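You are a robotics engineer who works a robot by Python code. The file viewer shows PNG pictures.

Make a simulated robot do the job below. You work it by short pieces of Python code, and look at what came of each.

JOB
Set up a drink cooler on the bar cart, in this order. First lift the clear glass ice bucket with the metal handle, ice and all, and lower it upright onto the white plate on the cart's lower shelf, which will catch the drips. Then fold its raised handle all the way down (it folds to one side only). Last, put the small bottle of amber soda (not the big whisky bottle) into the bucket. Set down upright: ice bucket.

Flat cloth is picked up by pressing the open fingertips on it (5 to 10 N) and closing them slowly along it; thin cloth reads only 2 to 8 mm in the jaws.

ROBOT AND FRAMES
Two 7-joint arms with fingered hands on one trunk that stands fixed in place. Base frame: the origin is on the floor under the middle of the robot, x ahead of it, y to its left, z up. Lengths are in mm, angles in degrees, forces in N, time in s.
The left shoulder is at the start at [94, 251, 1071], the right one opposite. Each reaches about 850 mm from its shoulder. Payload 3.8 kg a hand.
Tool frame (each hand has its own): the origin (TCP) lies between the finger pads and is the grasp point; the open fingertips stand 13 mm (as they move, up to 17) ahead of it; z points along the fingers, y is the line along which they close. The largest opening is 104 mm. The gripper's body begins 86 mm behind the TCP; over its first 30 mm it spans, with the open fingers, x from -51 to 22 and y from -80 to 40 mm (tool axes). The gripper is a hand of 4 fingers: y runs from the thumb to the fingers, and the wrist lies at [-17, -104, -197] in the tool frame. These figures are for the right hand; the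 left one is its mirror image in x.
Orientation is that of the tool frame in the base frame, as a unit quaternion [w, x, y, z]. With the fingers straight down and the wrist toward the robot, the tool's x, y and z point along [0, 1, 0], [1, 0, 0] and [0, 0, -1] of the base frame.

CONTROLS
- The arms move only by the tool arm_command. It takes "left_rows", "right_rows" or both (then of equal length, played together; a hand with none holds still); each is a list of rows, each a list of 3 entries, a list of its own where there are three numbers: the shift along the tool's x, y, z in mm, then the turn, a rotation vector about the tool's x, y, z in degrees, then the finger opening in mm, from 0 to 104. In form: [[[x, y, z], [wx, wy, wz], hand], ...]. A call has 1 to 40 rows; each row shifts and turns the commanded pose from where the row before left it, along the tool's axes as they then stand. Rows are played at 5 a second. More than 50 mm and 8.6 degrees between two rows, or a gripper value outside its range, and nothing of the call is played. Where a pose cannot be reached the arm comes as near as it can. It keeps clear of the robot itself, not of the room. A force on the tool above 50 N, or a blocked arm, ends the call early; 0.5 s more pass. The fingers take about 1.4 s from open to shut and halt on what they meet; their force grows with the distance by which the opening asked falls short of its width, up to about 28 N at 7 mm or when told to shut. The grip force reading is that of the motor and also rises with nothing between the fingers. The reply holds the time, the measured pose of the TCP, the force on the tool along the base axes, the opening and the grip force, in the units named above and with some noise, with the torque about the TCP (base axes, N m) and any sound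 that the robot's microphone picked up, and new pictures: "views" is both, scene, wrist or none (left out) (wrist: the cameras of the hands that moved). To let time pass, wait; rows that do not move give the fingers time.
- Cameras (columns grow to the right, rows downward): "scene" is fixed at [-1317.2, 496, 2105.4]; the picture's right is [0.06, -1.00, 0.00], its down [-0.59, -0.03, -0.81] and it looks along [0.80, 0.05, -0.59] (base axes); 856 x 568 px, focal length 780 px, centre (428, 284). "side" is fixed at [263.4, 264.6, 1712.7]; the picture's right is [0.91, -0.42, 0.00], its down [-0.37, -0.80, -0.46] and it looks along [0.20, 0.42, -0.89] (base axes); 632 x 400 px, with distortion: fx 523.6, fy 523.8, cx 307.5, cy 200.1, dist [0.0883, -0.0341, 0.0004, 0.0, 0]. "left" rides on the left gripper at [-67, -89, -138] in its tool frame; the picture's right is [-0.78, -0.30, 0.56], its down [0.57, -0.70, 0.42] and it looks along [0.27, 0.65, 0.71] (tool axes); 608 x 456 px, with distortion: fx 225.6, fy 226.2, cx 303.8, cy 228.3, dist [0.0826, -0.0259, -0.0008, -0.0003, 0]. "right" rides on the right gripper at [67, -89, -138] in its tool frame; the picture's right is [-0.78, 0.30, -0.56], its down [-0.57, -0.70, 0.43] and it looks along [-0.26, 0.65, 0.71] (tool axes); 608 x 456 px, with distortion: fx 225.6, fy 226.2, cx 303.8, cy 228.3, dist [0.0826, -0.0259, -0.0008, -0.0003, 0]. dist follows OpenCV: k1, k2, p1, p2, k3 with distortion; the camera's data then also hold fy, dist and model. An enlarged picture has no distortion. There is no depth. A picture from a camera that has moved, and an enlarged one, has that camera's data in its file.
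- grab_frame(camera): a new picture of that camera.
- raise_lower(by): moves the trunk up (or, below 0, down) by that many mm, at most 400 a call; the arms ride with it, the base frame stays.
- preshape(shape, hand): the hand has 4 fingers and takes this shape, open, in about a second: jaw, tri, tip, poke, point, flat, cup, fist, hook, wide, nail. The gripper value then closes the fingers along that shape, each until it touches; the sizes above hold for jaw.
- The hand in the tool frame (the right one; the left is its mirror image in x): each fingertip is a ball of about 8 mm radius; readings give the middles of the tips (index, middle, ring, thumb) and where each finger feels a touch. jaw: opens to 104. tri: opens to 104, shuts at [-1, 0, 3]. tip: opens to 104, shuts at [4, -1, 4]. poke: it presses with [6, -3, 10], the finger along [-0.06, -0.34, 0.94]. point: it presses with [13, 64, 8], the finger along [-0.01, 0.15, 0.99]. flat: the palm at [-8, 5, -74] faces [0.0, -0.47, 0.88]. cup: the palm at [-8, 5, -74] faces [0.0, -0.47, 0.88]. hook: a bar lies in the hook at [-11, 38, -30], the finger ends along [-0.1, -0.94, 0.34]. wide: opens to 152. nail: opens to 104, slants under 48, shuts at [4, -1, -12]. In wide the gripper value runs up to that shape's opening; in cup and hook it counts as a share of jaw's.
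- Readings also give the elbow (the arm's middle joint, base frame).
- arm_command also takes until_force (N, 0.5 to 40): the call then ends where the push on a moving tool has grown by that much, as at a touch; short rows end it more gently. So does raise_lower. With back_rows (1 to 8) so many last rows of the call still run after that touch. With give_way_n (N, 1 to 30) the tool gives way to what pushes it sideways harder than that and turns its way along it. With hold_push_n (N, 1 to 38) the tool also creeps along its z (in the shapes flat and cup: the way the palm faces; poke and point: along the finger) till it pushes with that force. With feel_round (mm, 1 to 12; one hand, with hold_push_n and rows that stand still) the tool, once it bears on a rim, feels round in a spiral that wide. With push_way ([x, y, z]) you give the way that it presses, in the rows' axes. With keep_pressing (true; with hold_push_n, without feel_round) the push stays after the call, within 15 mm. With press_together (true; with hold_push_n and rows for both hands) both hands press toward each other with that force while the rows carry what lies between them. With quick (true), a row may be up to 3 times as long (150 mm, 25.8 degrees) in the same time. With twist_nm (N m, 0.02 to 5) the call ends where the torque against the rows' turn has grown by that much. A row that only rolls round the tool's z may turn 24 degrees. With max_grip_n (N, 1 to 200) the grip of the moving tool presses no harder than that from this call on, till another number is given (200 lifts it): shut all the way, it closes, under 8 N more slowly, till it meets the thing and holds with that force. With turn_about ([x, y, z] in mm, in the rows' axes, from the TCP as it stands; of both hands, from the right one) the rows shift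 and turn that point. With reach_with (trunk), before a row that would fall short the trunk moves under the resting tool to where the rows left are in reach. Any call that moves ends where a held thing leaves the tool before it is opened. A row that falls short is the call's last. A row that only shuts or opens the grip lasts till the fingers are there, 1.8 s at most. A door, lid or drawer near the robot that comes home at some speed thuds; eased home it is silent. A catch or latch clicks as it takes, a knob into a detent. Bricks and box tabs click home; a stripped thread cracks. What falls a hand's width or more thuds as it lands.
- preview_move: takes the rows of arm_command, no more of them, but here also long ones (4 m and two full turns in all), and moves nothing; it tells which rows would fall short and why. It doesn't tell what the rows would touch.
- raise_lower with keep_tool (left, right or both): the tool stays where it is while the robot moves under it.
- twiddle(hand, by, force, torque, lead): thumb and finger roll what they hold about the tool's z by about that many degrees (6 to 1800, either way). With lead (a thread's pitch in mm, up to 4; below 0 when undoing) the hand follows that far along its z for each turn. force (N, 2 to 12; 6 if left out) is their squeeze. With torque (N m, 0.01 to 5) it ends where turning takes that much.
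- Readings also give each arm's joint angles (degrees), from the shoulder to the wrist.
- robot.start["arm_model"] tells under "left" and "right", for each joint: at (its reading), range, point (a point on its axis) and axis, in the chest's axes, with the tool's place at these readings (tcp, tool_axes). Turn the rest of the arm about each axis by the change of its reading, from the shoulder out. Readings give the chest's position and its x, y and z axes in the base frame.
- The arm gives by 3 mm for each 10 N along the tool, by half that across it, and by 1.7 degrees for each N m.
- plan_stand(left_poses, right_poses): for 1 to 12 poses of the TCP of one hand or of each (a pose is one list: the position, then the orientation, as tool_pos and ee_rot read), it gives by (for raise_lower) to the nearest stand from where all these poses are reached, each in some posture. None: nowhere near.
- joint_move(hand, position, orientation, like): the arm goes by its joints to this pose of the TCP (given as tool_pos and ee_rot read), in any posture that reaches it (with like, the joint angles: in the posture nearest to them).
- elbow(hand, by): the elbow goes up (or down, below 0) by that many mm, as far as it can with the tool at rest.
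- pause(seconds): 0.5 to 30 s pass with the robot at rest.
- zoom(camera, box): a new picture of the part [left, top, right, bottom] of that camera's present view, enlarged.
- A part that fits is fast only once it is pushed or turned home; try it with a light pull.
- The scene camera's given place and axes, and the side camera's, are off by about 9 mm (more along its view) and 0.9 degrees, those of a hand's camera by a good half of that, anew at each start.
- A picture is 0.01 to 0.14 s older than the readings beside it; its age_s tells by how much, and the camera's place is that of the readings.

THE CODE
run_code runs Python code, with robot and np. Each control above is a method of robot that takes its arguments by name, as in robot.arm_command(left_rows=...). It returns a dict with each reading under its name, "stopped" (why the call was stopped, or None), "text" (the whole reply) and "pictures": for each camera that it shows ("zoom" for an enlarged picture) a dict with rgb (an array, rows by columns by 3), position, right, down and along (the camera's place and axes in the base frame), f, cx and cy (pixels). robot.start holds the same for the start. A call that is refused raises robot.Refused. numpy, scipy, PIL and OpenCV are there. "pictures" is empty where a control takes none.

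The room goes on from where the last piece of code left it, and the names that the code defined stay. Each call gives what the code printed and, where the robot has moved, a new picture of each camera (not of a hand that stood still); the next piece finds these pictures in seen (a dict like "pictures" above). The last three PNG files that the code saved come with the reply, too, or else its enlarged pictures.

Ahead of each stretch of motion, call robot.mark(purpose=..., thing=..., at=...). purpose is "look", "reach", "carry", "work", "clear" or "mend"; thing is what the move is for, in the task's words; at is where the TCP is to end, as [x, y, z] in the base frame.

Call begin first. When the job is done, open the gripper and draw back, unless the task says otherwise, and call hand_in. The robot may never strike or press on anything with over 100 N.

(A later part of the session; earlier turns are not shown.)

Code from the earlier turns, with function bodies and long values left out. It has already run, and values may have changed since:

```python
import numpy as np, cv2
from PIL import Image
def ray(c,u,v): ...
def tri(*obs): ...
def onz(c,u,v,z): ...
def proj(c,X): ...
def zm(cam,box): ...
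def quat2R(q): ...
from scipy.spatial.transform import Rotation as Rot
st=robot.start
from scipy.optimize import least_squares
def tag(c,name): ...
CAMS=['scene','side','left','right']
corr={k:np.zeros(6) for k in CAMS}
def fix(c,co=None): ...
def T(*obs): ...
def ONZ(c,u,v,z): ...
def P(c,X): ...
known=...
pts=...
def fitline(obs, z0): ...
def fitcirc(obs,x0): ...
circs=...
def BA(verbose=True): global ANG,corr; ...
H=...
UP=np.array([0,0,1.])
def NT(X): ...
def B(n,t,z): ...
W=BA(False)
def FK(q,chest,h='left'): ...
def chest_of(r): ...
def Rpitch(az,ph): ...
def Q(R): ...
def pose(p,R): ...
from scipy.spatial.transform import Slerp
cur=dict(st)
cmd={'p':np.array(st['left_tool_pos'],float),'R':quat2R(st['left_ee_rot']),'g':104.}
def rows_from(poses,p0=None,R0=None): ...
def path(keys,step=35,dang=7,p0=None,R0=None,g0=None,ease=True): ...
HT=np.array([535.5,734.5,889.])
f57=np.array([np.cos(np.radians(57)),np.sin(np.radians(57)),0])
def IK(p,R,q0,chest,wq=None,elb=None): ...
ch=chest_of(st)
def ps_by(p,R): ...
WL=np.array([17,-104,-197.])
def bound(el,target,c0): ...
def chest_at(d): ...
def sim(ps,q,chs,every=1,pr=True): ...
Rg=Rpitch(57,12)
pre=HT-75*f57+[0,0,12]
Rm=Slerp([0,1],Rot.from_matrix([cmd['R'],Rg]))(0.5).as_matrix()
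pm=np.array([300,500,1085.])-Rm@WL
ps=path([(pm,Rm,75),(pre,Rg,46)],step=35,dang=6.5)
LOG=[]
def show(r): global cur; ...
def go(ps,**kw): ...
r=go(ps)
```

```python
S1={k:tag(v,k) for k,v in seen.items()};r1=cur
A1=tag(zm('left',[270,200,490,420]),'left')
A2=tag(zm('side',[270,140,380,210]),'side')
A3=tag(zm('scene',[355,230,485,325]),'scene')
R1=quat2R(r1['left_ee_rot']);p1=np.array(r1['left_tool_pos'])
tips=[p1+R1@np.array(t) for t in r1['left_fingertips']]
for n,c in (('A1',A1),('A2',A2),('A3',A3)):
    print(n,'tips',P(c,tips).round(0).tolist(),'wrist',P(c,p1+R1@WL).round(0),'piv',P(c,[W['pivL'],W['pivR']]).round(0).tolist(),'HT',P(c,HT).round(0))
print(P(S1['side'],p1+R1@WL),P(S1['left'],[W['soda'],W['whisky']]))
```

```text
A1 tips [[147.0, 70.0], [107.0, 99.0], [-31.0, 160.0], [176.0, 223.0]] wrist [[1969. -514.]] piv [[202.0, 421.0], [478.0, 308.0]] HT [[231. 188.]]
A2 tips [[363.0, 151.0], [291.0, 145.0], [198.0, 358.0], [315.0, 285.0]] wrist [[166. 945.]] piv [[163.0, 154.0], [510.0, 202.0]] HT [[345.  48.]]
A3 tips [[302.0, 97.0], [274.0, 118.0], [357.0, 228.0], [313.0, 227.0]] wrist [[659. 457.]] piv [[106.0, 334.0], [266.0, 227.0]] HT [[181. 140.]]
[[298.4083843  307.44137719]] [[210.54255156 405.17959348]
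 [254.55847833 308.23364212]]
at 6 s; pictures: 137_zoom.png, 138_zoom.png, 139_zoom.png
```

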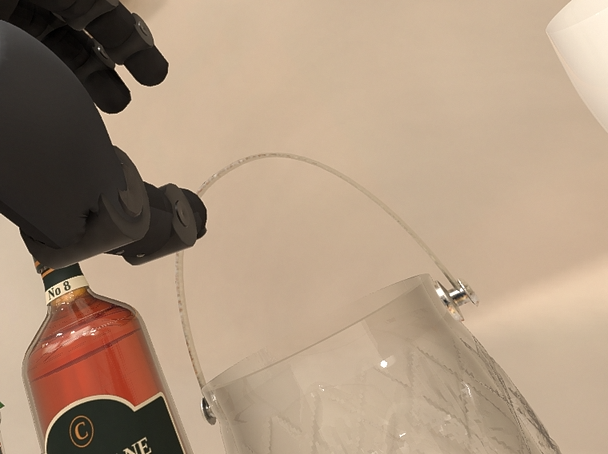

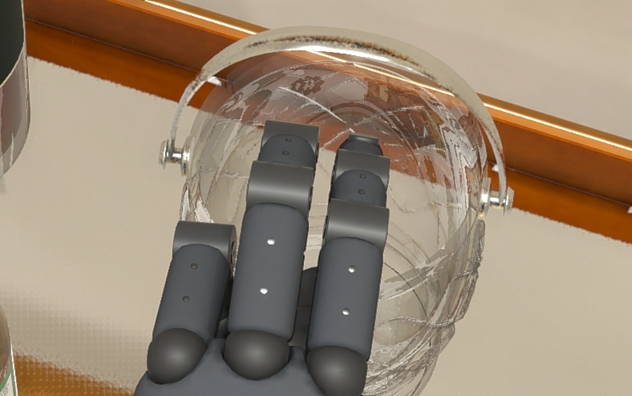

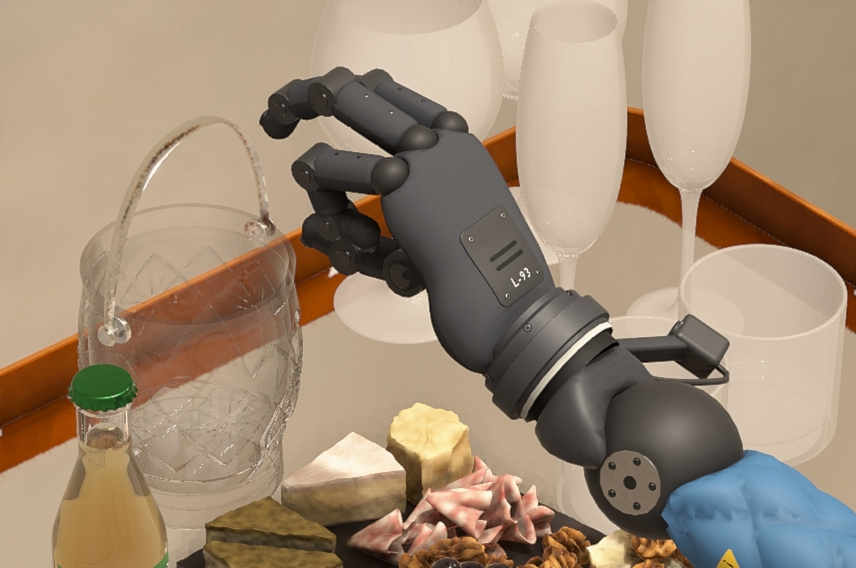

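```python
known+=[(tips[0],1.2,[(A1,150,69),(A2,359,153)]),(tips[1],1.2,[(A1,111,96),(A3,277,121)]),(tips[3],1.2,[(A1,183,214),(A3,318,232)]),(p1+R1@WL,1.5,[(A3,670,455),(S1['side'],299,307)])]
pts['pivR'].append((A1,472,291));pts['pivL'].append((A1,205,412))
circs['rim']+=[(A1,425,274),(A1,340,303),(A1,260,352),(A1,205,387)]
W=BA(False)
for k in CAMS: print(k,corr[k].round(2))
for k in ('pivL','pivR','rim','soda','plate','toprail','topbot','toprim','lowrim'): print(k,W[k])
H['left2']=[(A1,192,360),(A1,181,305),(A1,180,265),(A1,212,180),(A1,240,162),(A1,272,155),(A1,320,166),(A1,375,199),(A1,420,243)]
def hfit(H,x0,pr=True):
    obs=[(fix(c),u,v,k) for k,o in H.items() for c,u,v in o]
    rays=[ray(c,u,v) for c,u,v,k in obs]
    s_=np.linspace(0,np.pi,721)
    def curve(x):
        az=np.radians(x[3]);f=np.array([np.cos(az),np.sin(az),0]);axx=np.cross(f,UP);th=np.radians(x[4]);up=UP*np.cos(th)+f*np.sin(th)
        e=x[7];c=np.sign(np.cos(s_))*np.abs(np.cos(s_))**e;sn=np.abs(np.sin(s_))**e
        return x[:3]+np.outer(x[5]*c,axx)+np.outer(x[6]*sn,up),x[:3]+x[6]*up
    def res(x):
        C,_=curve(x);r=[]
        for p,d in rays:
            D=C-p;m=D-np.outer(D@d,d);dist=np.linalg.norm(m,axis=1);i=np.clip(dist.argmin(),1,len(C)-2)
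            tg=C[i+1]-C[i-1];nn=np.cross(tg,d);nn/=np.linalg.norm(nn);r.append(m[i]@nn)
        r+=list((x[:3]-x0[:3])/1.0)+[(x[3]-x0[3])/1.0,(x[5]-x0[5])/1.5]
        return np.array(r)
    s=least_squares(res,x0,diff_step=1e-4)
    if pr: print(s.x.round(1),'top',curve(s.x)[1].round(1),s.fun.round(1))
    return s.x,curve(s.x)[1]
a=W['pivR']-W['pivL'];mid=(W['pivL']+W['pivR'])/2
hx,HT=hfit(H,np.array([*mid,np.degrees(np.arctan2(a[1],a[0]))+90,1,57,83,1.]))
for n,c in (('A1',A1),('A2',A2),('A3',A3)):
    print(n,'tips',P(c,tips).round(0).tolist(),'wrist',P(c,p1+R1@WL).round(0),'piv',P(c,[W['pivL'],W['pivR']]).round(0).tolist(),'HT',P(c,HT).round(0))
A4=tag(zm('left',[430,320,480,360]),'left')
A5=tag(zm('left',[315,250,415,325]),'left')
```

```text
scene [-7.4  -0.02 -3.43  1.02  0.38 -0.52]
side [ 5.440e+00 -2.510e+00  1.126e+01  1.000e-02  2.000e-02  1.600e-01]
left [-1.12  6.13 -5.74 -0.16 -0.1   0.33]
right [-1.67 -1.91 -2.08 -0.01 -0.47  0.53]
pivL [483.5 768.1 811.9]
pivR [585.4 700.2 810. ]
rim [534.3 732.6 822.5  50.8]
soda [389.1 756.9 854.4]
plate [608.6 487.4 285.5  99. ]
toprail [583.3 668.6]
topbot [616.8 674.9]
toprim [619.4 719.6]
lowrim [615.1 295.5]
[533.9 733.7 811.   55.9   0.9  57.7  85.7   0.9] top [534.6 734.8 896.7] [-0.3  0.1  0.6 -0.2 -0.  -0.1  0.9 -0.3  0.3  0.2  0.1 -0.2  0.1  0.1
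 -0.1 -0.3  0.  -0.  -0.1  0.9  0.1 -0.7  0.1  0.2  0.2 -0.4 -0.2 -0.3
 -0.6 -0.5  0.  -0.5  0.4]
A1 tips [[151.0, 66.0], [111.0, 95.0], [-24.0, 155.0], [182.0, 217.0]] wrist [[1962. -500.]] piv [[206.0, 411.0], [473.0, 292.0]] HT [[225. 170.]]
A2 tips [[362.0, 156.0], [291.0, 150.0], [199.0, 363.0], [316.0, 289.0]] wrist [[170. 948.]] piv [[162.0, 154.0], [508.0, 201.0]] HT [[343.  41.]]
A3 tips [[304.0, 101.0], [277.0, 122.0], [360.0, 231.0], [316.0, 230.0]] wrist [[662. 459.]] piv [[106.0, 336.0], [267.0, 226.0]] HT [[182. 131.]]
at 6 s; pictures: 140_zoom.png, 141_zoom.png
```

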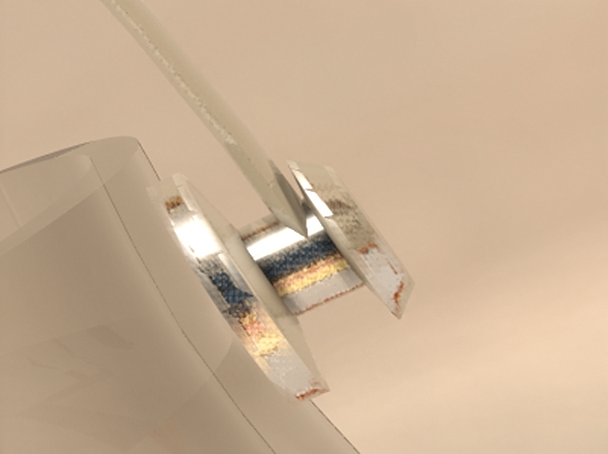

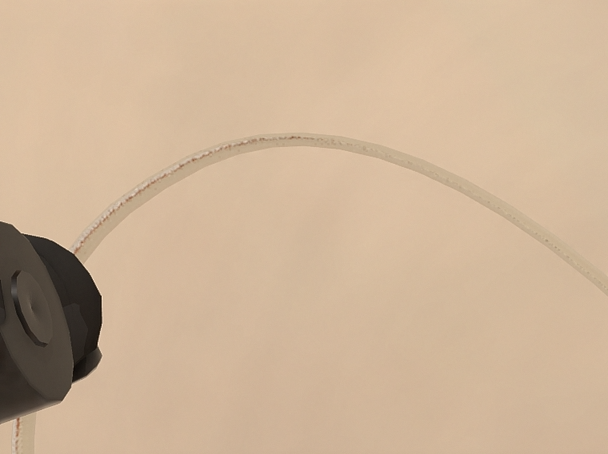

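```python
Rg=Rpitch(56.3,10)
off=np.array(cur['left_tool_pos'])-cmd['p']
G=HT-Rg@np.array([0.5,0,1.5])
robot.mark(purpose='reach',thing='ice bucket (by its metal handle)',at=G.tolist())
ps=path([(G-off*0.7,Rg,26)],step=18)
r=go(ps)
R2=quat2R(r['left_ee_rot']);p2=np.array(r['left_tool_pos']);print('handle top in tool',R2.T@(HT-p2))
A6=tag(zm('left',[250,230,400,340]),'left')
A7=tag(zm('side',[290,125,370,185]),'side')
A8=tag(zm('scene',[355,230,425,290]),'scene')
```

```text
t 7.6 stopped None pos [534.0, 732.7, 898.8] [895. 142. 899.] az 56.3 pitch 9.9 err [ 0.  -1.2  3.3]
 F [0.5, -0.3, -0.2] M [0.0, 0.02, 0.05] open 23.9 grip 0.0 tips [[-9.1, 19.8, 3.8], [11.2, 19.9, 5.1], [30.7, -6.3, -53.2], [0.7, -19.1, 2.2]]
 q [36.6, 6.8, 57.3, 84.2, -31.1, 14.4, 14.6] elbow [395.  52. 791.] chest [77.2, 1.4, 1075.6] [-225.0, 531.0]
  left joints allow a turn about the tool's z of : [90.0, -190.0]
handle top in tool [ 0.64067721 -1.70671039  2.42503553]
at 8 s; pictures: scene, left, side, 143_zoom.png, 144_zoom.png, 145_zoom.png
```

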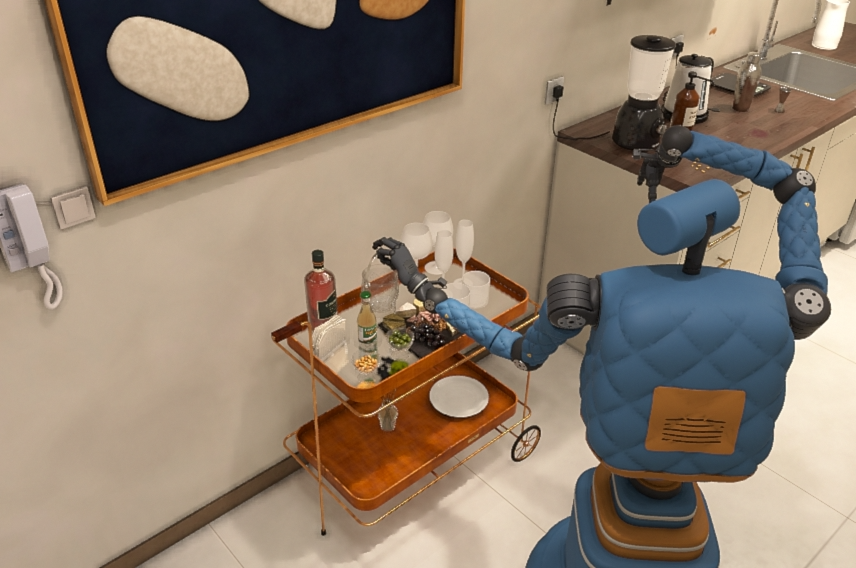

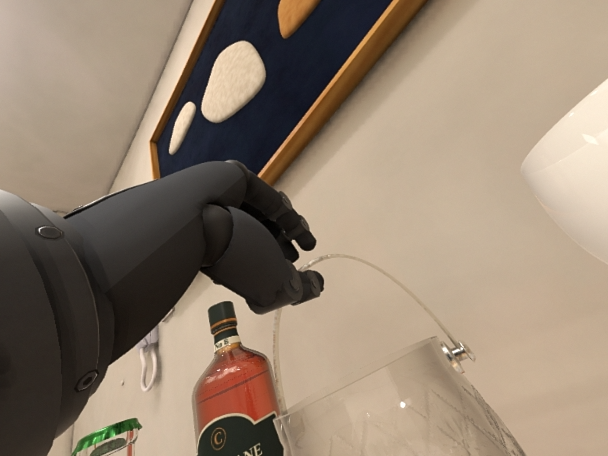

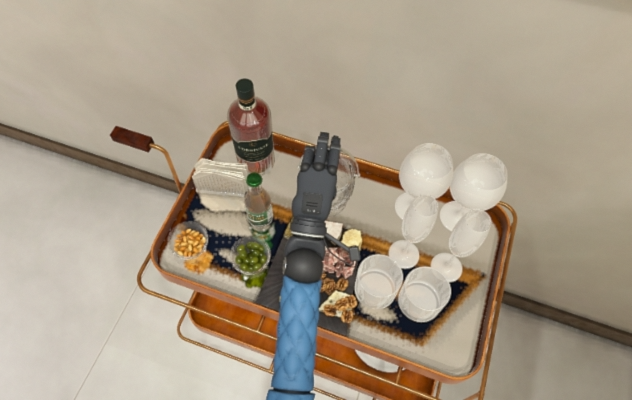

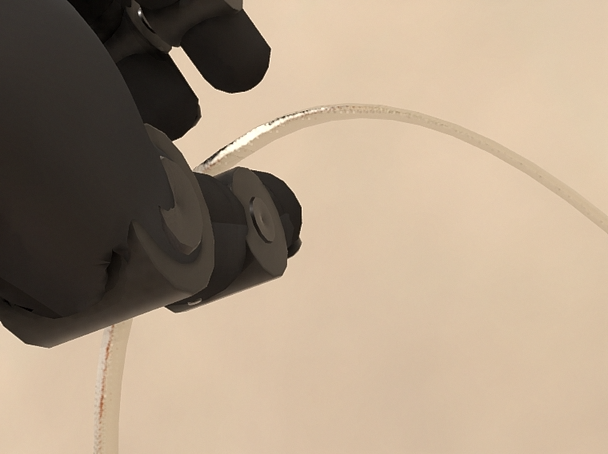

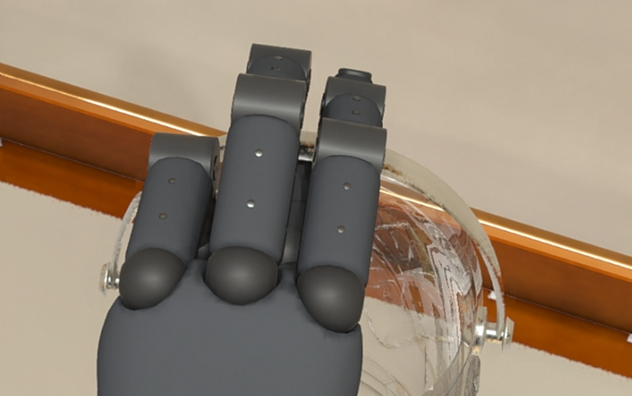

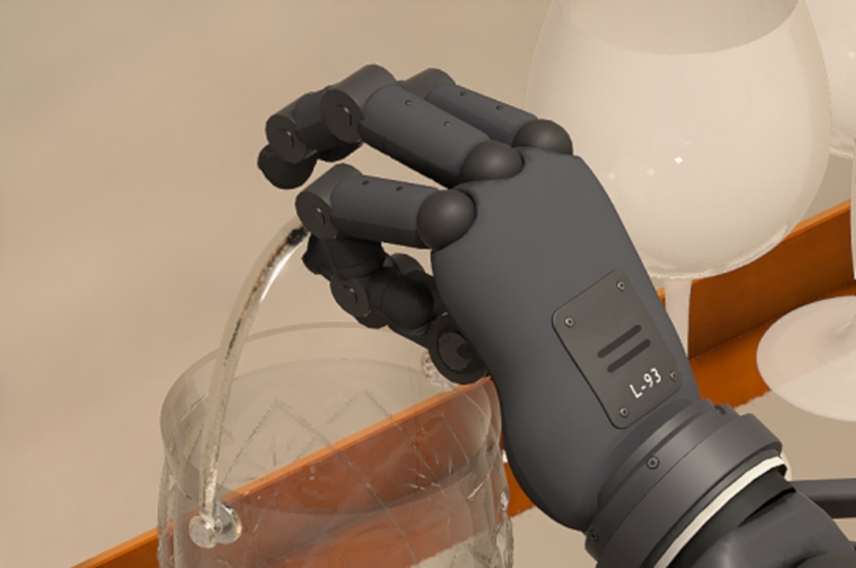

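```python
S2={k:tag(v,k) for k,v in seen.items()}
tips2=[p2+R2@np.array(t) for t in r['left_fingertips']]
for n,c in (('A6',A6),('A7',A7),('A8',A8)):
    print(n,'tips',P(c,tips2).round(0).tolist(),'piv',P(c,[W['pivL'],W['pivR']]).round(0).tolist(),'HT',P(c,HT).round(0))
print(P(S2['left'],[W['pivL'],W['pivR']]))
H['left3']=[(A6,108,420),(A6,115,340),(A6,220,160),(A6,270,129),(A6,345,110),(A6,420,119),(A6,500,153),(A6,590,214)]
hx,HT2=hfit(H,np.array([*mid,np.degrees(np.arctan2(a[1],a[0]))+90,1,57,83,1.]))
print('handle top in tool',R2.T@(HT2-p2))
```

```text
A6 tips [[236.0, 49.0], [165.0, 104.0], [-108.0, 175.0], [256.0, 233.0]] piv [[141.0, 791.0], [865.0, 477.0]] HT [[228. 156.]]
A7 tips [[355.0, 93.0], [282.0, 80.0], [179.0, 293.0], [311.0, 189.0]] piv [[103.0, 279.0], [508.0, 334.0]] HT [[315. 146.]]
A8 tips [[329.0, 130.0], [282.0, 158.0], [403.0, 301.0], [333.0, 259.0]] piv [[202.0, 532.0], [458.0, 357.0]] HT [[323. 208.]]
[[283.75568    430.87425875]
 [468.91809044 350.54693783]]
[5.340e+02 7.337e+02 8.110e+02 5.570e+01 8.000e-01 5.760e+01 8.590e+01
 9.000e-01] top [534.7 734.7 896.9] [-0.4  0.1  0.5 -0.3 -0.1 -0.2  0.7 -0.2  0.3  0.2 -0.  -0.2  0.2  0.1
 -0.2 -0.4  0.1  0.1  0.1  1.2  0.4 -0.5 -0.1  0.   0.1 -0.4 -0.2 -0.4
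 -0.9 -0.4  0.   0.3  0.6  0.5  0.  -0.2 -0.4 -0.5  0.  -0.7  0.4]
handle top in tool [ 0.52095978 -1.55602231  2.36561766]
at 8 s; pictures: none, as the robot has not moved
```

```python
p=cmd['p']+Rg@np.array([0,-1.5,0.5])
r=go([(p,Rg,14),(p,Rg,0),(p,Rg,0)])
if r['left_gripper_force']>10:
    robot.mark(purpose='carry',thing='ice bucket',at=(p+[0,0,110]).tolist())
    r=go([(p+[0,0,z],Rg,0) for z in (2,6,12,18,22,22,22,22)])
A6=tag(zm('left',[250,230,400,340]),'left')
A8=tag(zm('scene',[335,220,445,330]),'scene')
```

```text
t 10.1 stopped None pos [533.3, 733.3, 898.3] [895. 143. 898.] az 56.3 pitch 9.9 err [-0.8 -0.8  4.4]
 F [1.6, -0.3, -7.1] M [0.07, -0.05, -0.01] open 0.2 grip 22.6 tips [[-7.0, 0.8, 1.2], [11.5, 0.1, 1.9], [29.9, -4.7, -63.6], [0.3, -5.7, 2.2]]
 q [36.6, 6.7, 57.3, 84.2, -31.0, 14.5, 14.5] elbow [394.  52. 792.] chest [79.1, 2.6, 1074.8] [-225.0, 531.0]
  left_mean force : [0.23, 0.34, -1.84]
  right_mean force : [0.0, 0.15, -0.15]
  left joints allow a turn about the tool's z of : [90.0, -190.0]
t 12.8 stopped None pos [535.9, 732.8, 917.1] [897. 140. 917.] az 56.3 pitch 9.9 err [ 1.8 -1.3  1.2]
 F [0.2, 0.7, -9.0] M [0.08, -0.03, 0.0] open 0.2 grip 28.5 tips [[-7.2, -1.8, 1.4], [11.0, -2.7, 2.3], [30.0, -4.5, -66.0], [1.1, -3.7, 1.0]]
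 q [36.5, 7.4, 55.5, 87.1, -31.0, 10.7, 15.1] elbow [396.  49. 795.] chest [79.1, 2.6, 1074.8] [-225.0, 531.0]
  left_mean force : [0.19, -0.24, -8.26]
  right_mean force : [-0.21, 0.07, -0.12]
  left joints allow a turn about the tool's z of : [100.0, -190.0]
at 13 s; pictures: scene, left, side, 149_zoom.png, 150_zoom.png
```

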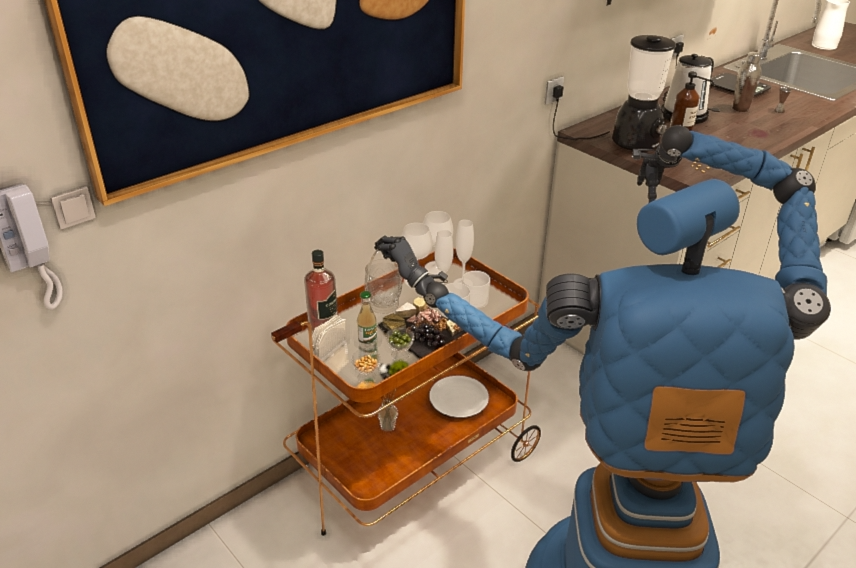

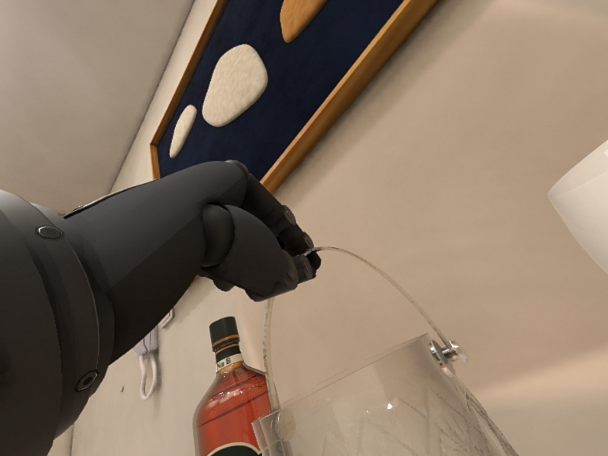

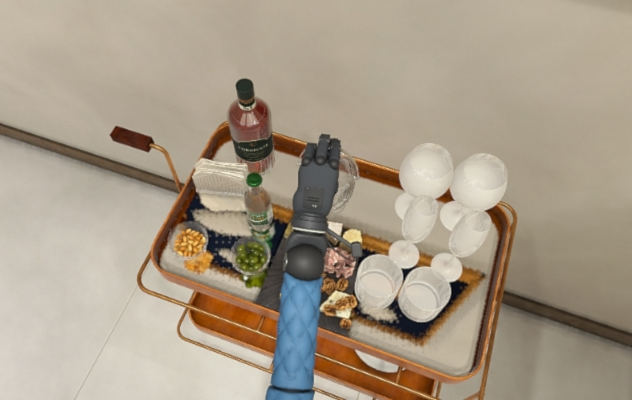

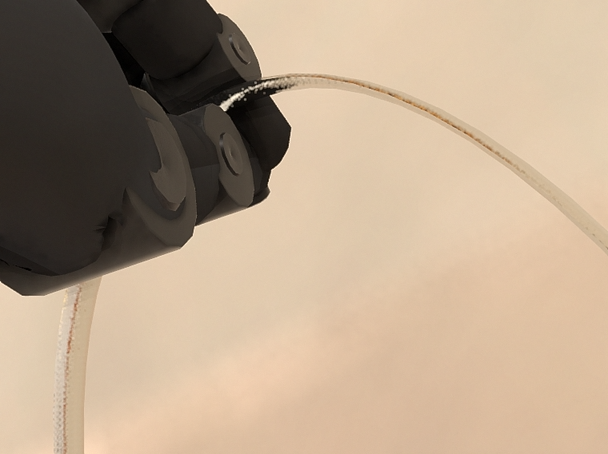

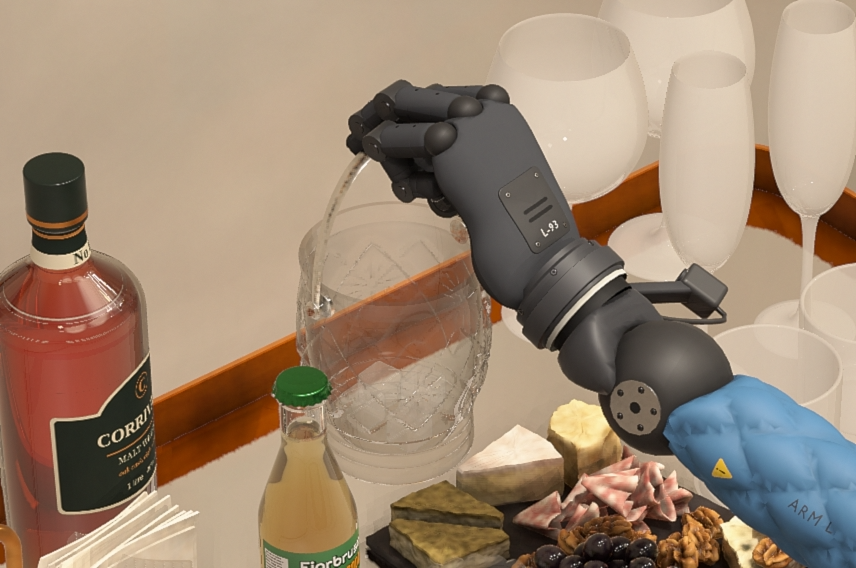

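```python
S3={k:tag(v,k) for k,v in seen.items()};r3=cur
R3=quat2R(cur['left_ee_rot']);p3=np.array(cur['left_tool_pos'])
B1=tag(zm('left',[230,220,530,456]),'left')
B2=tag(zm('side',[290,130,380,220]),'side')
B3=tag(zm('scene',[350,235,425,320]),'scene')
print(cur['text'])
```

```text
time_s: 12.8
left_tool_pos: [535.9, 732.8, 917.1]
left_ee_rot: [0.187, 0.221, 0.733, 0.616]
left_contact_force: [0.2, 0.7, -9.0]
left_mean force: [0.19, -0.24, -8.26]
left_moment: [0.08, -0.03, 0.0]
left_opening: 0.2
left_gripper_force: 28.5
left_shape: tri
left_fingertips: [[-7.2, -1.8, 1.4], [11.0, -2.7, 2.3], [30.0, -4.5, -66.0], [1.1, -3.7, 1.0]]
left_joint angles: [36.5, 7.4, 55.5, 87.1, -31.0, 10.7, 15.1]
left_elbow: [245.2, 314.4, 794.6]
right_tool_pos: [537.2, 14.5, 1118.6]
right_ee_rot: [0.0, 0.707, 0.707, -0.001]
right_contact_force: [0.1, -0.1, 0.4]
right_mean force: [-0.21, 0.07, -0.12]
right_moment: [-0.02, -0.02, 0.0]
right_opening: 103.2
right_gripper_force: 0.0
right_shape: jaw
right_fingertips: [[12.1, 59.6, 2.1], [-10.8, 60.3, 3.1], [-34.9, 59.9, -0.6], [0.0, -60.2, 0.6]]
right_joint angles: [130.6, 11.3, -80.8, 89.4, -97.9, 97.5, -103.1]
right_elbow: [371.3, -287.0, 1233.7]
left joints allow a turn about the tool's z of: [100.0, -190.0]
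trunk travel left (down, up): [-225.0, 531.0]
chest position: [79.1, 2.6, 1074.8]
chest axes: [[0.9796, -0.0004, -0.201], [0.0, 1.0, -0.002], [0.201, 0.002, 0.9796]]
at 13 s; pictures: 152_zoom.png, 153_zoom.png, 154_zoom.png
```

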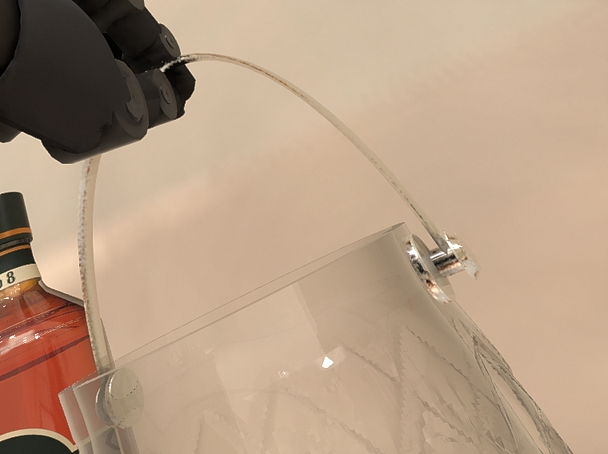

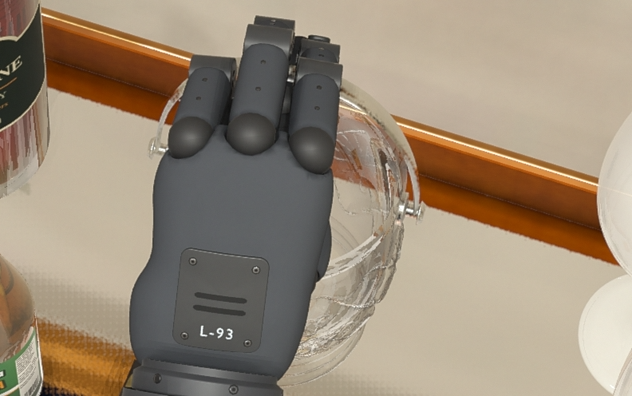

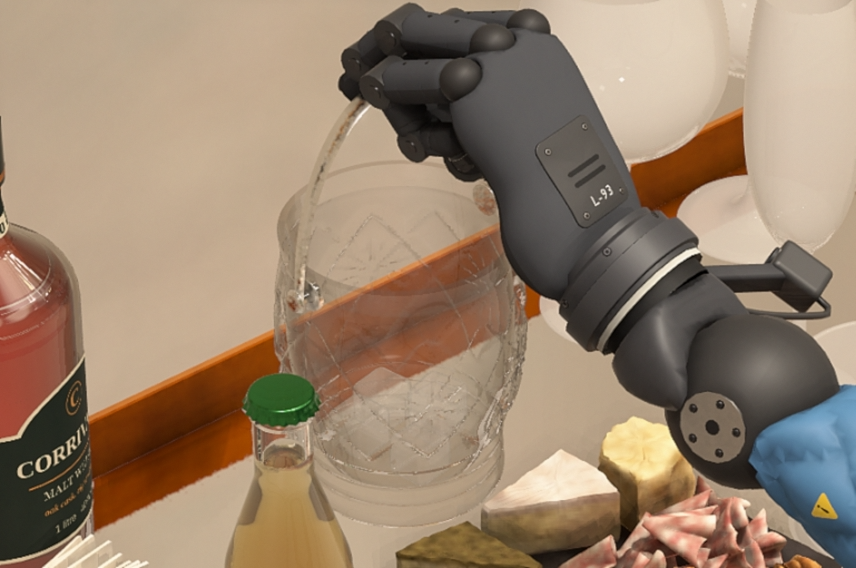

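```python
pl=T((B1,122,403),(B2,151,146),(B3,296,301));pr=T((B1,465,254),(B2,422,211));print(pl,pr)
a=pr[0]-pl[0];mid3=(pl[0]+pr[0])/2;az3=np.degrees(np.arctan2(a[1],a[0]))+90;print(mid3,az3,np.linalg.norm(a))
H3={'l':[(B1,100,345),(B1,86,250),(B1,91,175),(B1,175,63),(B1,205,57),(B1,260,71),(B1,330,117),(B1,400,195)],'s':[(B2,162,122),(B2,180,90),(B2,355,93),(B2,395,135),(B2,414,180)],'c':[(B3,302,260),(B3,313,190),(B3,335,135),(B3,355,108)]}
hx3,HT3=hfit(H3,np.array([*mid3,az3,1,57.6,86,.9]))
print('top in tool',R3.T@(HT3-p3),'mid rel',mid3-p3)
def rimfit(obs,x0):
    rays=[ray(fix(c),u,v) for c,u,v in obs]
    def res(x):
        nn=np.array([x[3],x[4],1.]);nn/=np.linalg.norm(nn);s_=np.linspace(0,2*np.pi,1441)
        e1=np.cross(nn,[0,1,0]);e1/=np.linalg.norm(e1);e2=np.cross(nn,e1);C=x[:3]+51*(np.outer(np.cos(s_),e1)+np.outer(np.sin(s_),e2));r=[]
        for p,d in rays:
            D=C-p;m=D-np.outer(D@d,d);i=np.linalg.norm(m,axis=1).argmin();tg=np.cross(nn,C[i]-x[:3]);k=np.cross(tg,d);k/=np.linalg.norm(k);r.append(m[i]@k)
        return r+list((x[:3]-x0[:3])/3)
    s=least_squares(res,x0,diff_step=1e-4,x_scale=[1,1,1,.02,.02]);return s.x.round(3),np.round(s.fun,1)
print(rimfit([(B1,402,223),(B1,300,262),(B1,200,320),(B1,120,358),(B1,60,393),(B3,278,228),(B3,300,190),(B3,380,161),(B3,430,163),(B3,350,288),(B3,440,283),(B2,340,258),(B2,385,222)],np.array([*(mid3+[0,0,11.5]),0.01,0.01])))
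```

```text
(array([484.8, 764.4, 831.6]), [2.1, 2.9, 1.7]) (array([576.1, 685.5, 830.7]), [0.3, 0.3])
[530.45 724.95 831.15] 49.16694840969283 120.67191056745558
[ 5.292e+02  7.245e+02  8.311e+02  4.950e+01 -4.000e-01  5.750e+01
  8.790e+01  9.000e-01] top [528.8 724.  919. ] [ 0.4  0.1 -0.7 -0.3  0.4  0.3  0.6 -0.1  0.9  0.6  0.5 -1.1 -0.6 -1.2
 -0.4  0.2 -0.1 -1.3 -0.4 -0.   0.4 -0.1]
top in tool [  1.07315589  -0.06138821 -11.39553649] mid rel [ -5.45  -7.85 -85.95]
(array([5.29450e+02, 7.24839e+02, 8.42872e+02, 1.10000e-02, 1.50000e-02]), array([ 1.7, -0.9,  0.3,  0.1,  2.1, -0.5,  0.2,  0.6,  0.2, -0.2, -1.2,
       -0. , -1. , -0.3, -0. ,  0.1]))
at 13 s; pictures: none, as the robot has not moved
```

```python
robot.mark(purpose='carry',thing='ice bucket',at=(p3+[0,0,100]).tolist())
r=robot.raise_lower(by=100);cmd['p']=cmd['p']+[0,0,100];show(r)
print(r['chest axes'],r['right_tool_pos'],chest_at(100))
ps=path([(B(720,135,1012),Rpitch(52,12),0),(B(570,128,980),Rpitch(47,13),0),(B(503,120,915),Rpitch(43,13),0),(B(497,115,866),Rpitch(42,13),0)],step=24)
print(len(ps),robot.preview_move(left_rows=rows_from(ps))['text'])
q=sim(ps,np.array(r['left_joint angles']),chest_of(r),2)
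```

```text
t 14.6 stopped None pos [535.7, 734.0, 1016.2] [ 898.  141. 1016.] az 56.2 pitch 10.0 err [ 1.6 -0.1  0.3]
 F [-0.7, 0.1, -7.9] M [0.02, -0.06, 0.01] open 0.2 grip 27.8 tips [[-7.2, -1.8, 1.4], [11.0, -2.7, 2.3], [30.0, -4.5, -66.0], [1.1, -3.7, 1.0]]
 q [34.9, 9.1, 52.8, 80.7, -16.4, 12.6, -1.4] elbow [391.  67. 906.] chest [46.3, 3.0, 1173.7] [-325.0, 431.0]
[[0.9933, -0.0002, -0.1155], [0.0, 1.0, -0.0022], [0.1155, 0.0022, 0.9933]] [538.2, 15.6, 1219.2] (array([  34.30937499,    2.1       , 1174.        ]), array([[ 0.99610288,  0.        ,  0.08819891],
       [ 0.        ,  1.        ,  0.        ],
       [-0.08819891,  0.        ,  0.99610288]]))
22 every row is in reach
left fingertips at the last pose, as now bent (base frame): [[276.0, 427.0, 865.0], [265.0, 442.0, 865.0], [203.0, 412.0, 877.0], [271.0, 433.0, 863.0]]
0 [ 889.  142. 1016.] [ 34.   9.  53.  81. -16.  13.  -1.] 0.0 elb [387.  70. 901.] wr [678. 118. 947.] d 509
2 [ 849.  141. 1016.] [ 28.   4.  52.  93. -15.   8.   1.] 0.0 elb [349.  75. 880.] wr [637. 120. 949.] d 471
4 [ 801.  139. 1015.] [ 20.  -0.  50. 104. -14.   4.   2.] 0.0 elb [305.  82. 864.] wr [589. 122. 950.] d 429
6 [ 754.  137. 1013.] [ 13.  -5.  49. 114. -13.   1.   4.] 0.0 elb [260.  89. 854.] wr [541. 124. 951.] d 388
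8 [ 707.  134. 1011.] [  6. -10.  48. 123. -12.  -0.   5.] 0.0 elb [212.  97. 851.] wr [493. 126. 950.] d 350
10 [ 659.  133. 1005.] [ -2. -15.  47. 130. -11.   2.   6.] 0.0 elb [159. 106. 856.] wr [444. 130. 945.] d 317
12 [611. 131. 994.] [-10. -21.  45. 135. -10.   6.   7.] 0.0 elb [105. 113. 871.] wr [396. 134. 935.] d 294
14 [569. 128. 980.] [-22. -23.  38. 137.  17.  14. -16.] 0.0 elb [ 56. 146. 894.] wr [354. 137. 922.] d 282
16 [528. 125. 952.] [-34. -23.  30. 135.  21.  25. -18.] 0.0 elb [ 18. 180. 925.] wr [313. 142. 894.] d 292
18 [503. 120. 913.] [-39. -22.  26. 128.  18.  36. -15.] 0.0 elb [  6. 197. 939.] wr [288. 144. 856.] d 323
20 [497. 115. 874.] [-38. -20.  25. 120.  17.  42. -14.] 0.0 elb [ 14. 201. 933.] wr [283. 142. 816.] d 361
21 [497. 115. 866.] [-37. -20.  24. 118.  17.  44. -14.] 0.0 elb [ 17. 202. 931.] wr [283. 143. 808.] d 369
at 15 s; pictures: scene, right, left, side
```

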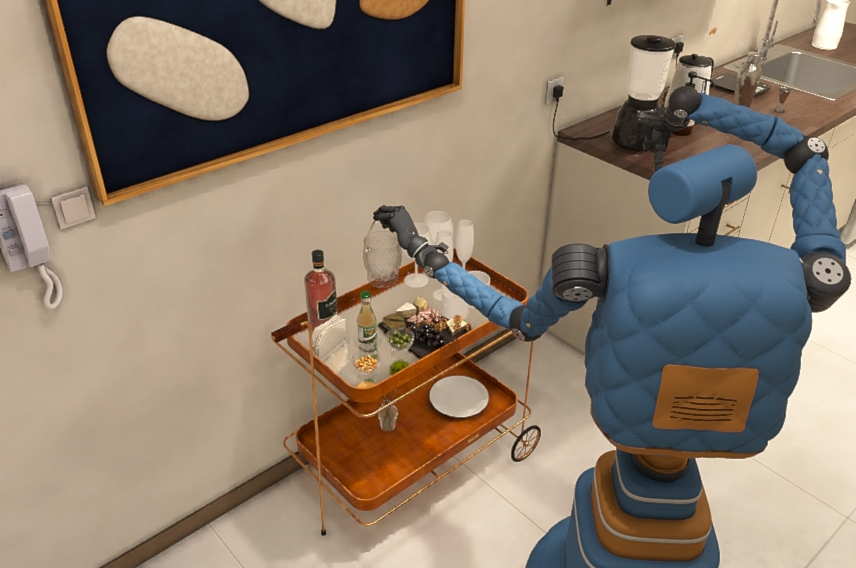

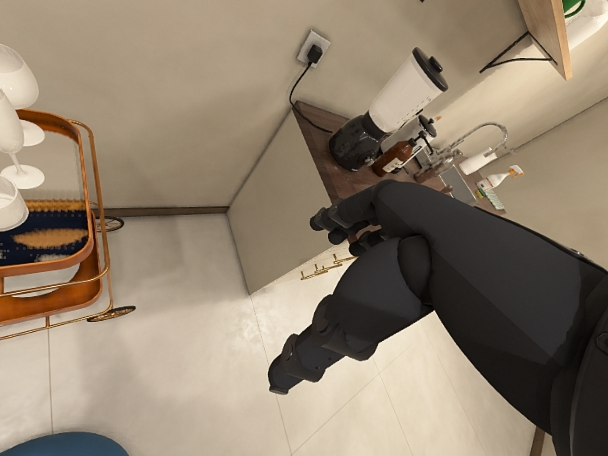

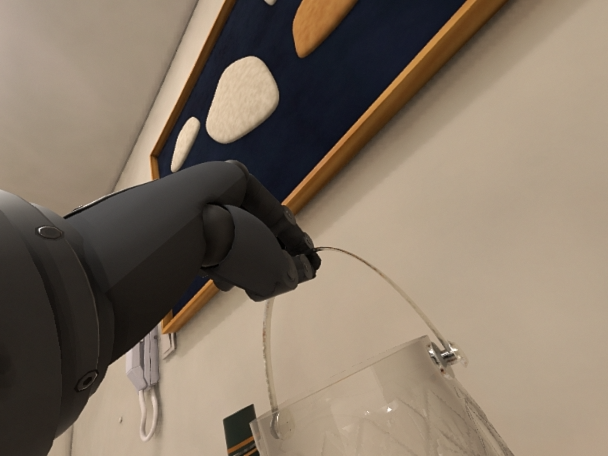

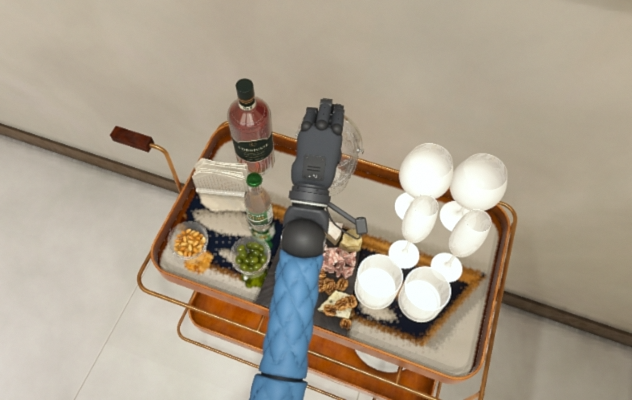

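```python
def chest_at(d):
    th=np.radians(max(0,11.58-0.0495*d));c,s=np.cos(th),np.sin(th)
    return np.array([392*s,2.6,1074+d]),np.array([[c,0,s],[0,1,0],[-s,0,c]])
ps=path([(B(730,139,1013),Rpitch(48,12),0),(B(575,145,982),Rpitch(40,13),0),(B(503,142,918),Rpitch(37,13),0),(B(497,135,868),Rpitch(36,13),0)],step=22)
pv=robot.preview_move(left_rows=rows_from(ps))['text'];print(len(ps),pv)
q=sim(ps,np.array(cur['left_joint angles']),chest_of(cur),3)
if pv.startswith('every row'):
    robot.mark(purpose='carry',thing='ice bucket',at=ps[-1][0].tolist())
    r=go(ps)
```

```text
24 every row is in reach
left fingertips at the last pose, as now bent (base frame): [[262.0, 441.0, 868.0], [252.0, 456.0, 868.0], [187.0, 433.0, 880.0], [257.0, 447.0, 866.0]]
0 [ 890.  142. 1016.] [ 34.   9.  53.  81. -16.  13.  -1.] 0.0 elb [387.  71. 901.] wr [679. 118. 947.] d 509
3 [ 832.  140. 1015.] [ 23.   4.  50.  97. -14.   5.   3.] 0.0 elb [333.  89. 871.] wr [619. 127. 950.] d 455
6 [ 768.  139. 1014.] [ 12.  -0.  48. 112. -11.   1.   6.] 0.0 elb [272. 115. 853.] wr [553. 137. 951.] d 398
9 [ 703.  140. 1011.] [  0.  -5.  47. 123.  -8.  -1.   9.] 0.0 elb [208. 141. 849.] wr [489. 150. 951.] d 347
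12 [ 638.  143. 1001.] [-12. -11.  46. 132.  -5.   3.  12.] 0.0 elb [135. 166. 862.] wr [424. 166. 941.] d 308
15 [578. 145. 983.] [-25. -17.  44. 136.  -3.  12.  15.] 0.0 elb [ 68. 183. 892.] wr [365. 180. 925.] d 288
18 [520. 145. 946.] [-36. -23.  39. 133.   0.  27.  12.] 0.0 elb [ 13. 189. 931.] wr [309. 188. 889.] d 301
21 [498. 137. 891.] [-38. -23.  35. 123.   2.  39.   9.] 0.0 elb [  8. 194. 937.] wr [288. 186. 833.] d 349
23 [497. 135. 868.] [-36. -22.  34. 118.   1.  43.   9.] 0.0 elb [ 14. 194. 931.] wr [287. 185. 810.] d 371
t 21.6 stopped None pos [257.2, 446.3, 870.0] [497. 134. 870.] az 36.3 pitch 12.7 err [ 0.6 -0.2  2. ]
 F [0.0, -0.5, -9.1] M [0.04, -0.07, -0.02] open 0.2 grip 28.3 tips [[-7.2, -1.8, 1.4], [11.0, -2.7, 2.3], [30.0, -4.5, -66.0], [1.1, -3.7, 1.0]]
 q [-49.1, 13.1, 6.3, 117.6, 52.2, 62.7, -36.9] elbow [104. 359. 974.] chest [44.3, 1.4, 1176.2] [-325.0, 431.0]
  left joints allow a turn about the tool's z of : [80.0, -80.0]
at 22 s; pictures: scene, left, side
```

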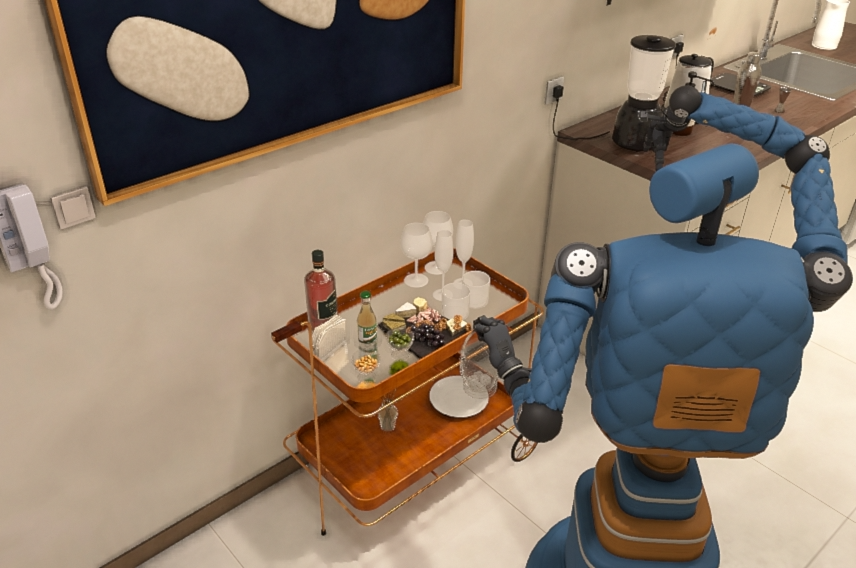

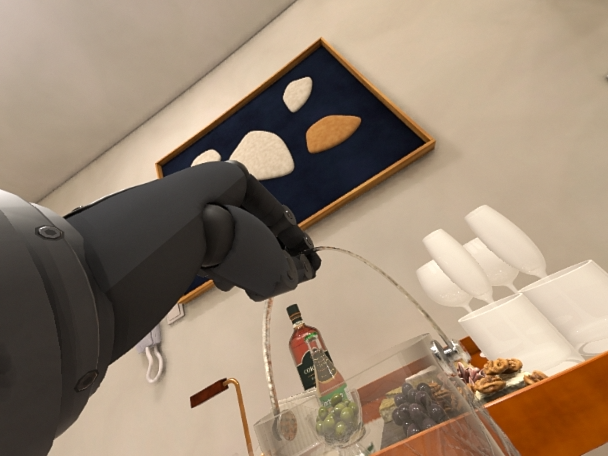

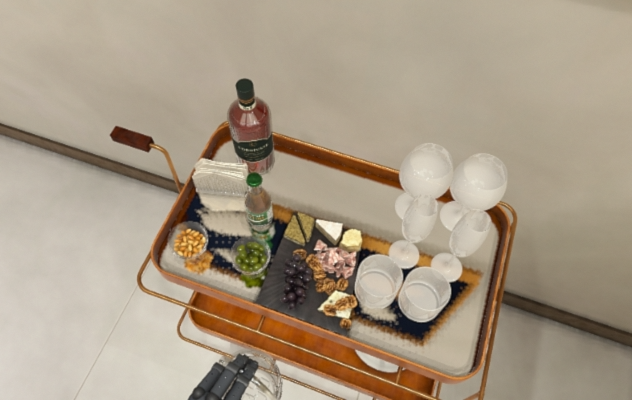

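```python
robot.mark(purpose='carry',thing='ice bucket',at=(cmd['p']+[0,0,-325]).tolist())
r=robot.raise_lower(by=-325);cmd['p']=cmd['p']+[0,0,-325];show(r)
print(r['chest axes'],r['right_tool_pos'],r['right_elbow'])
```

```text
t 27.4 stopped None pos [256.5, 445.0, 545.3] [496. 134. 545.] az 36.2 pitch 12.8 err [-0.1 -1.5  2.3]
 F [-0.9, -0.9, -8.1] M [0.09, -0.04, -0.03] open 0.2 grip 28.4 tips [[-7.2, -1.8, 1.4], [11.0, -2.7, 2.3], [30.0, -4.5, -66.0], [1.1, -3.7, 1.0]]
 q [-44.1, -2.4, 16.9, 115.3, 34.4, 69.8, -9.9] elbow [100. 245. 716.] chest [182.2, 1.6, 849.0] [0.0, 756.0]
[[0.8785, -0.0005, -0.4777], [0.0, 1.0, -0.0011], [0.4777, 0.001, 0.8785]] [536.6, 14.5, 895.7] [474.5, -283.3, 1001.7]
at 28 s; pictures: scene, right, left, side
```

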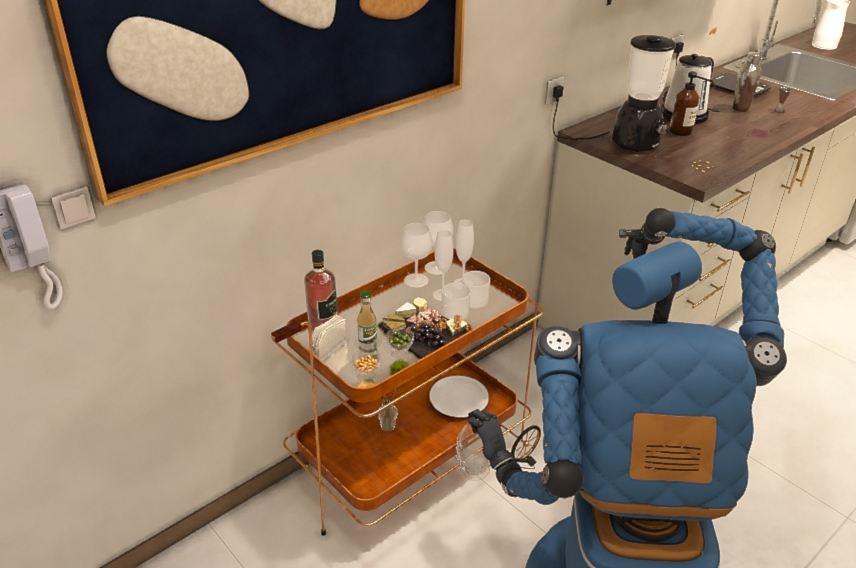

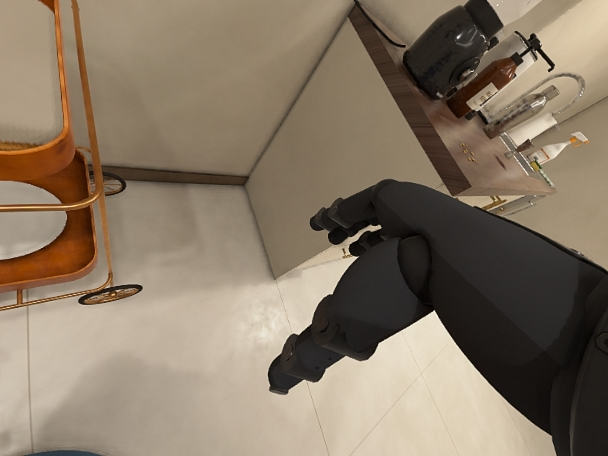

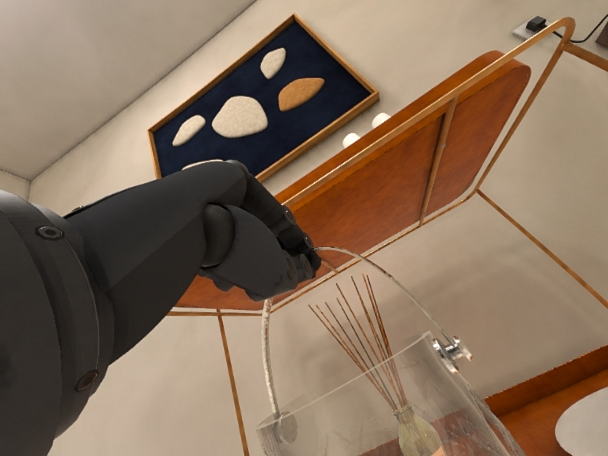

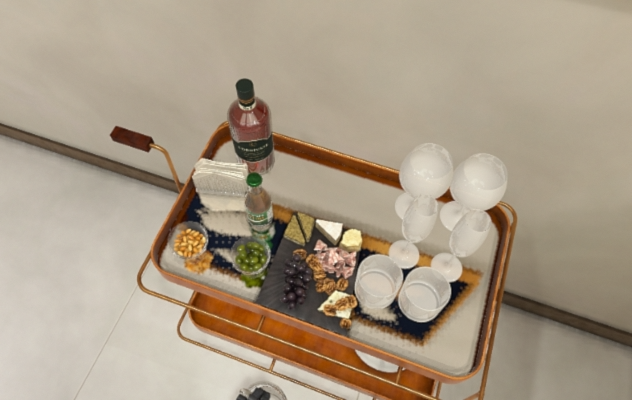

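```python
S4={k:tag(v,k) for k,v in seen.items()};r4=cur
C1=tag(zm('right',[0,160,150,320]),'right')
C2=tag(zm('left',[440,330,608,456]),'left')
C3=tag(zm('left',[380,0,608,230]),'left')
def circ3(c,r,n=24): 
    a=np.linspace(0,2*np.pi,n,endpoint=False);return np.array(c)+np.stack([r*np.cos(a),r*np.sin(a),0*a],1)
def overlay(c,Xs,col=(0,255,0),rad=2):
    im=c['rgb'].copy()
    for u,v in P(c,Xs):
        if abs(u)<5000 and abs(v)<5000: cv2.circle(im,(int(round(u)),int(round(v))),rad,col,-1)
    return im
pl=circ3(W['plate'][:3],W['plate'][3],36)
rail=[B(W['toprail'][0],t,W['toprail'][1]) for t in range(-250,200,25)]
lr=[B(W['lowrim'][0],t,W['lowrim'][1]) for t in range(-220,200,25)]
allp=np.vstack([pl,rail,lr,[W['topbarR']]])
for i,c in enumerate((C1,C2,C3)): Image.fromarray(overlay(c,allp)).save(f'o{i}.png')
```

```text
at 32 s; pictures: o0.png, o1.png, o2.png
```

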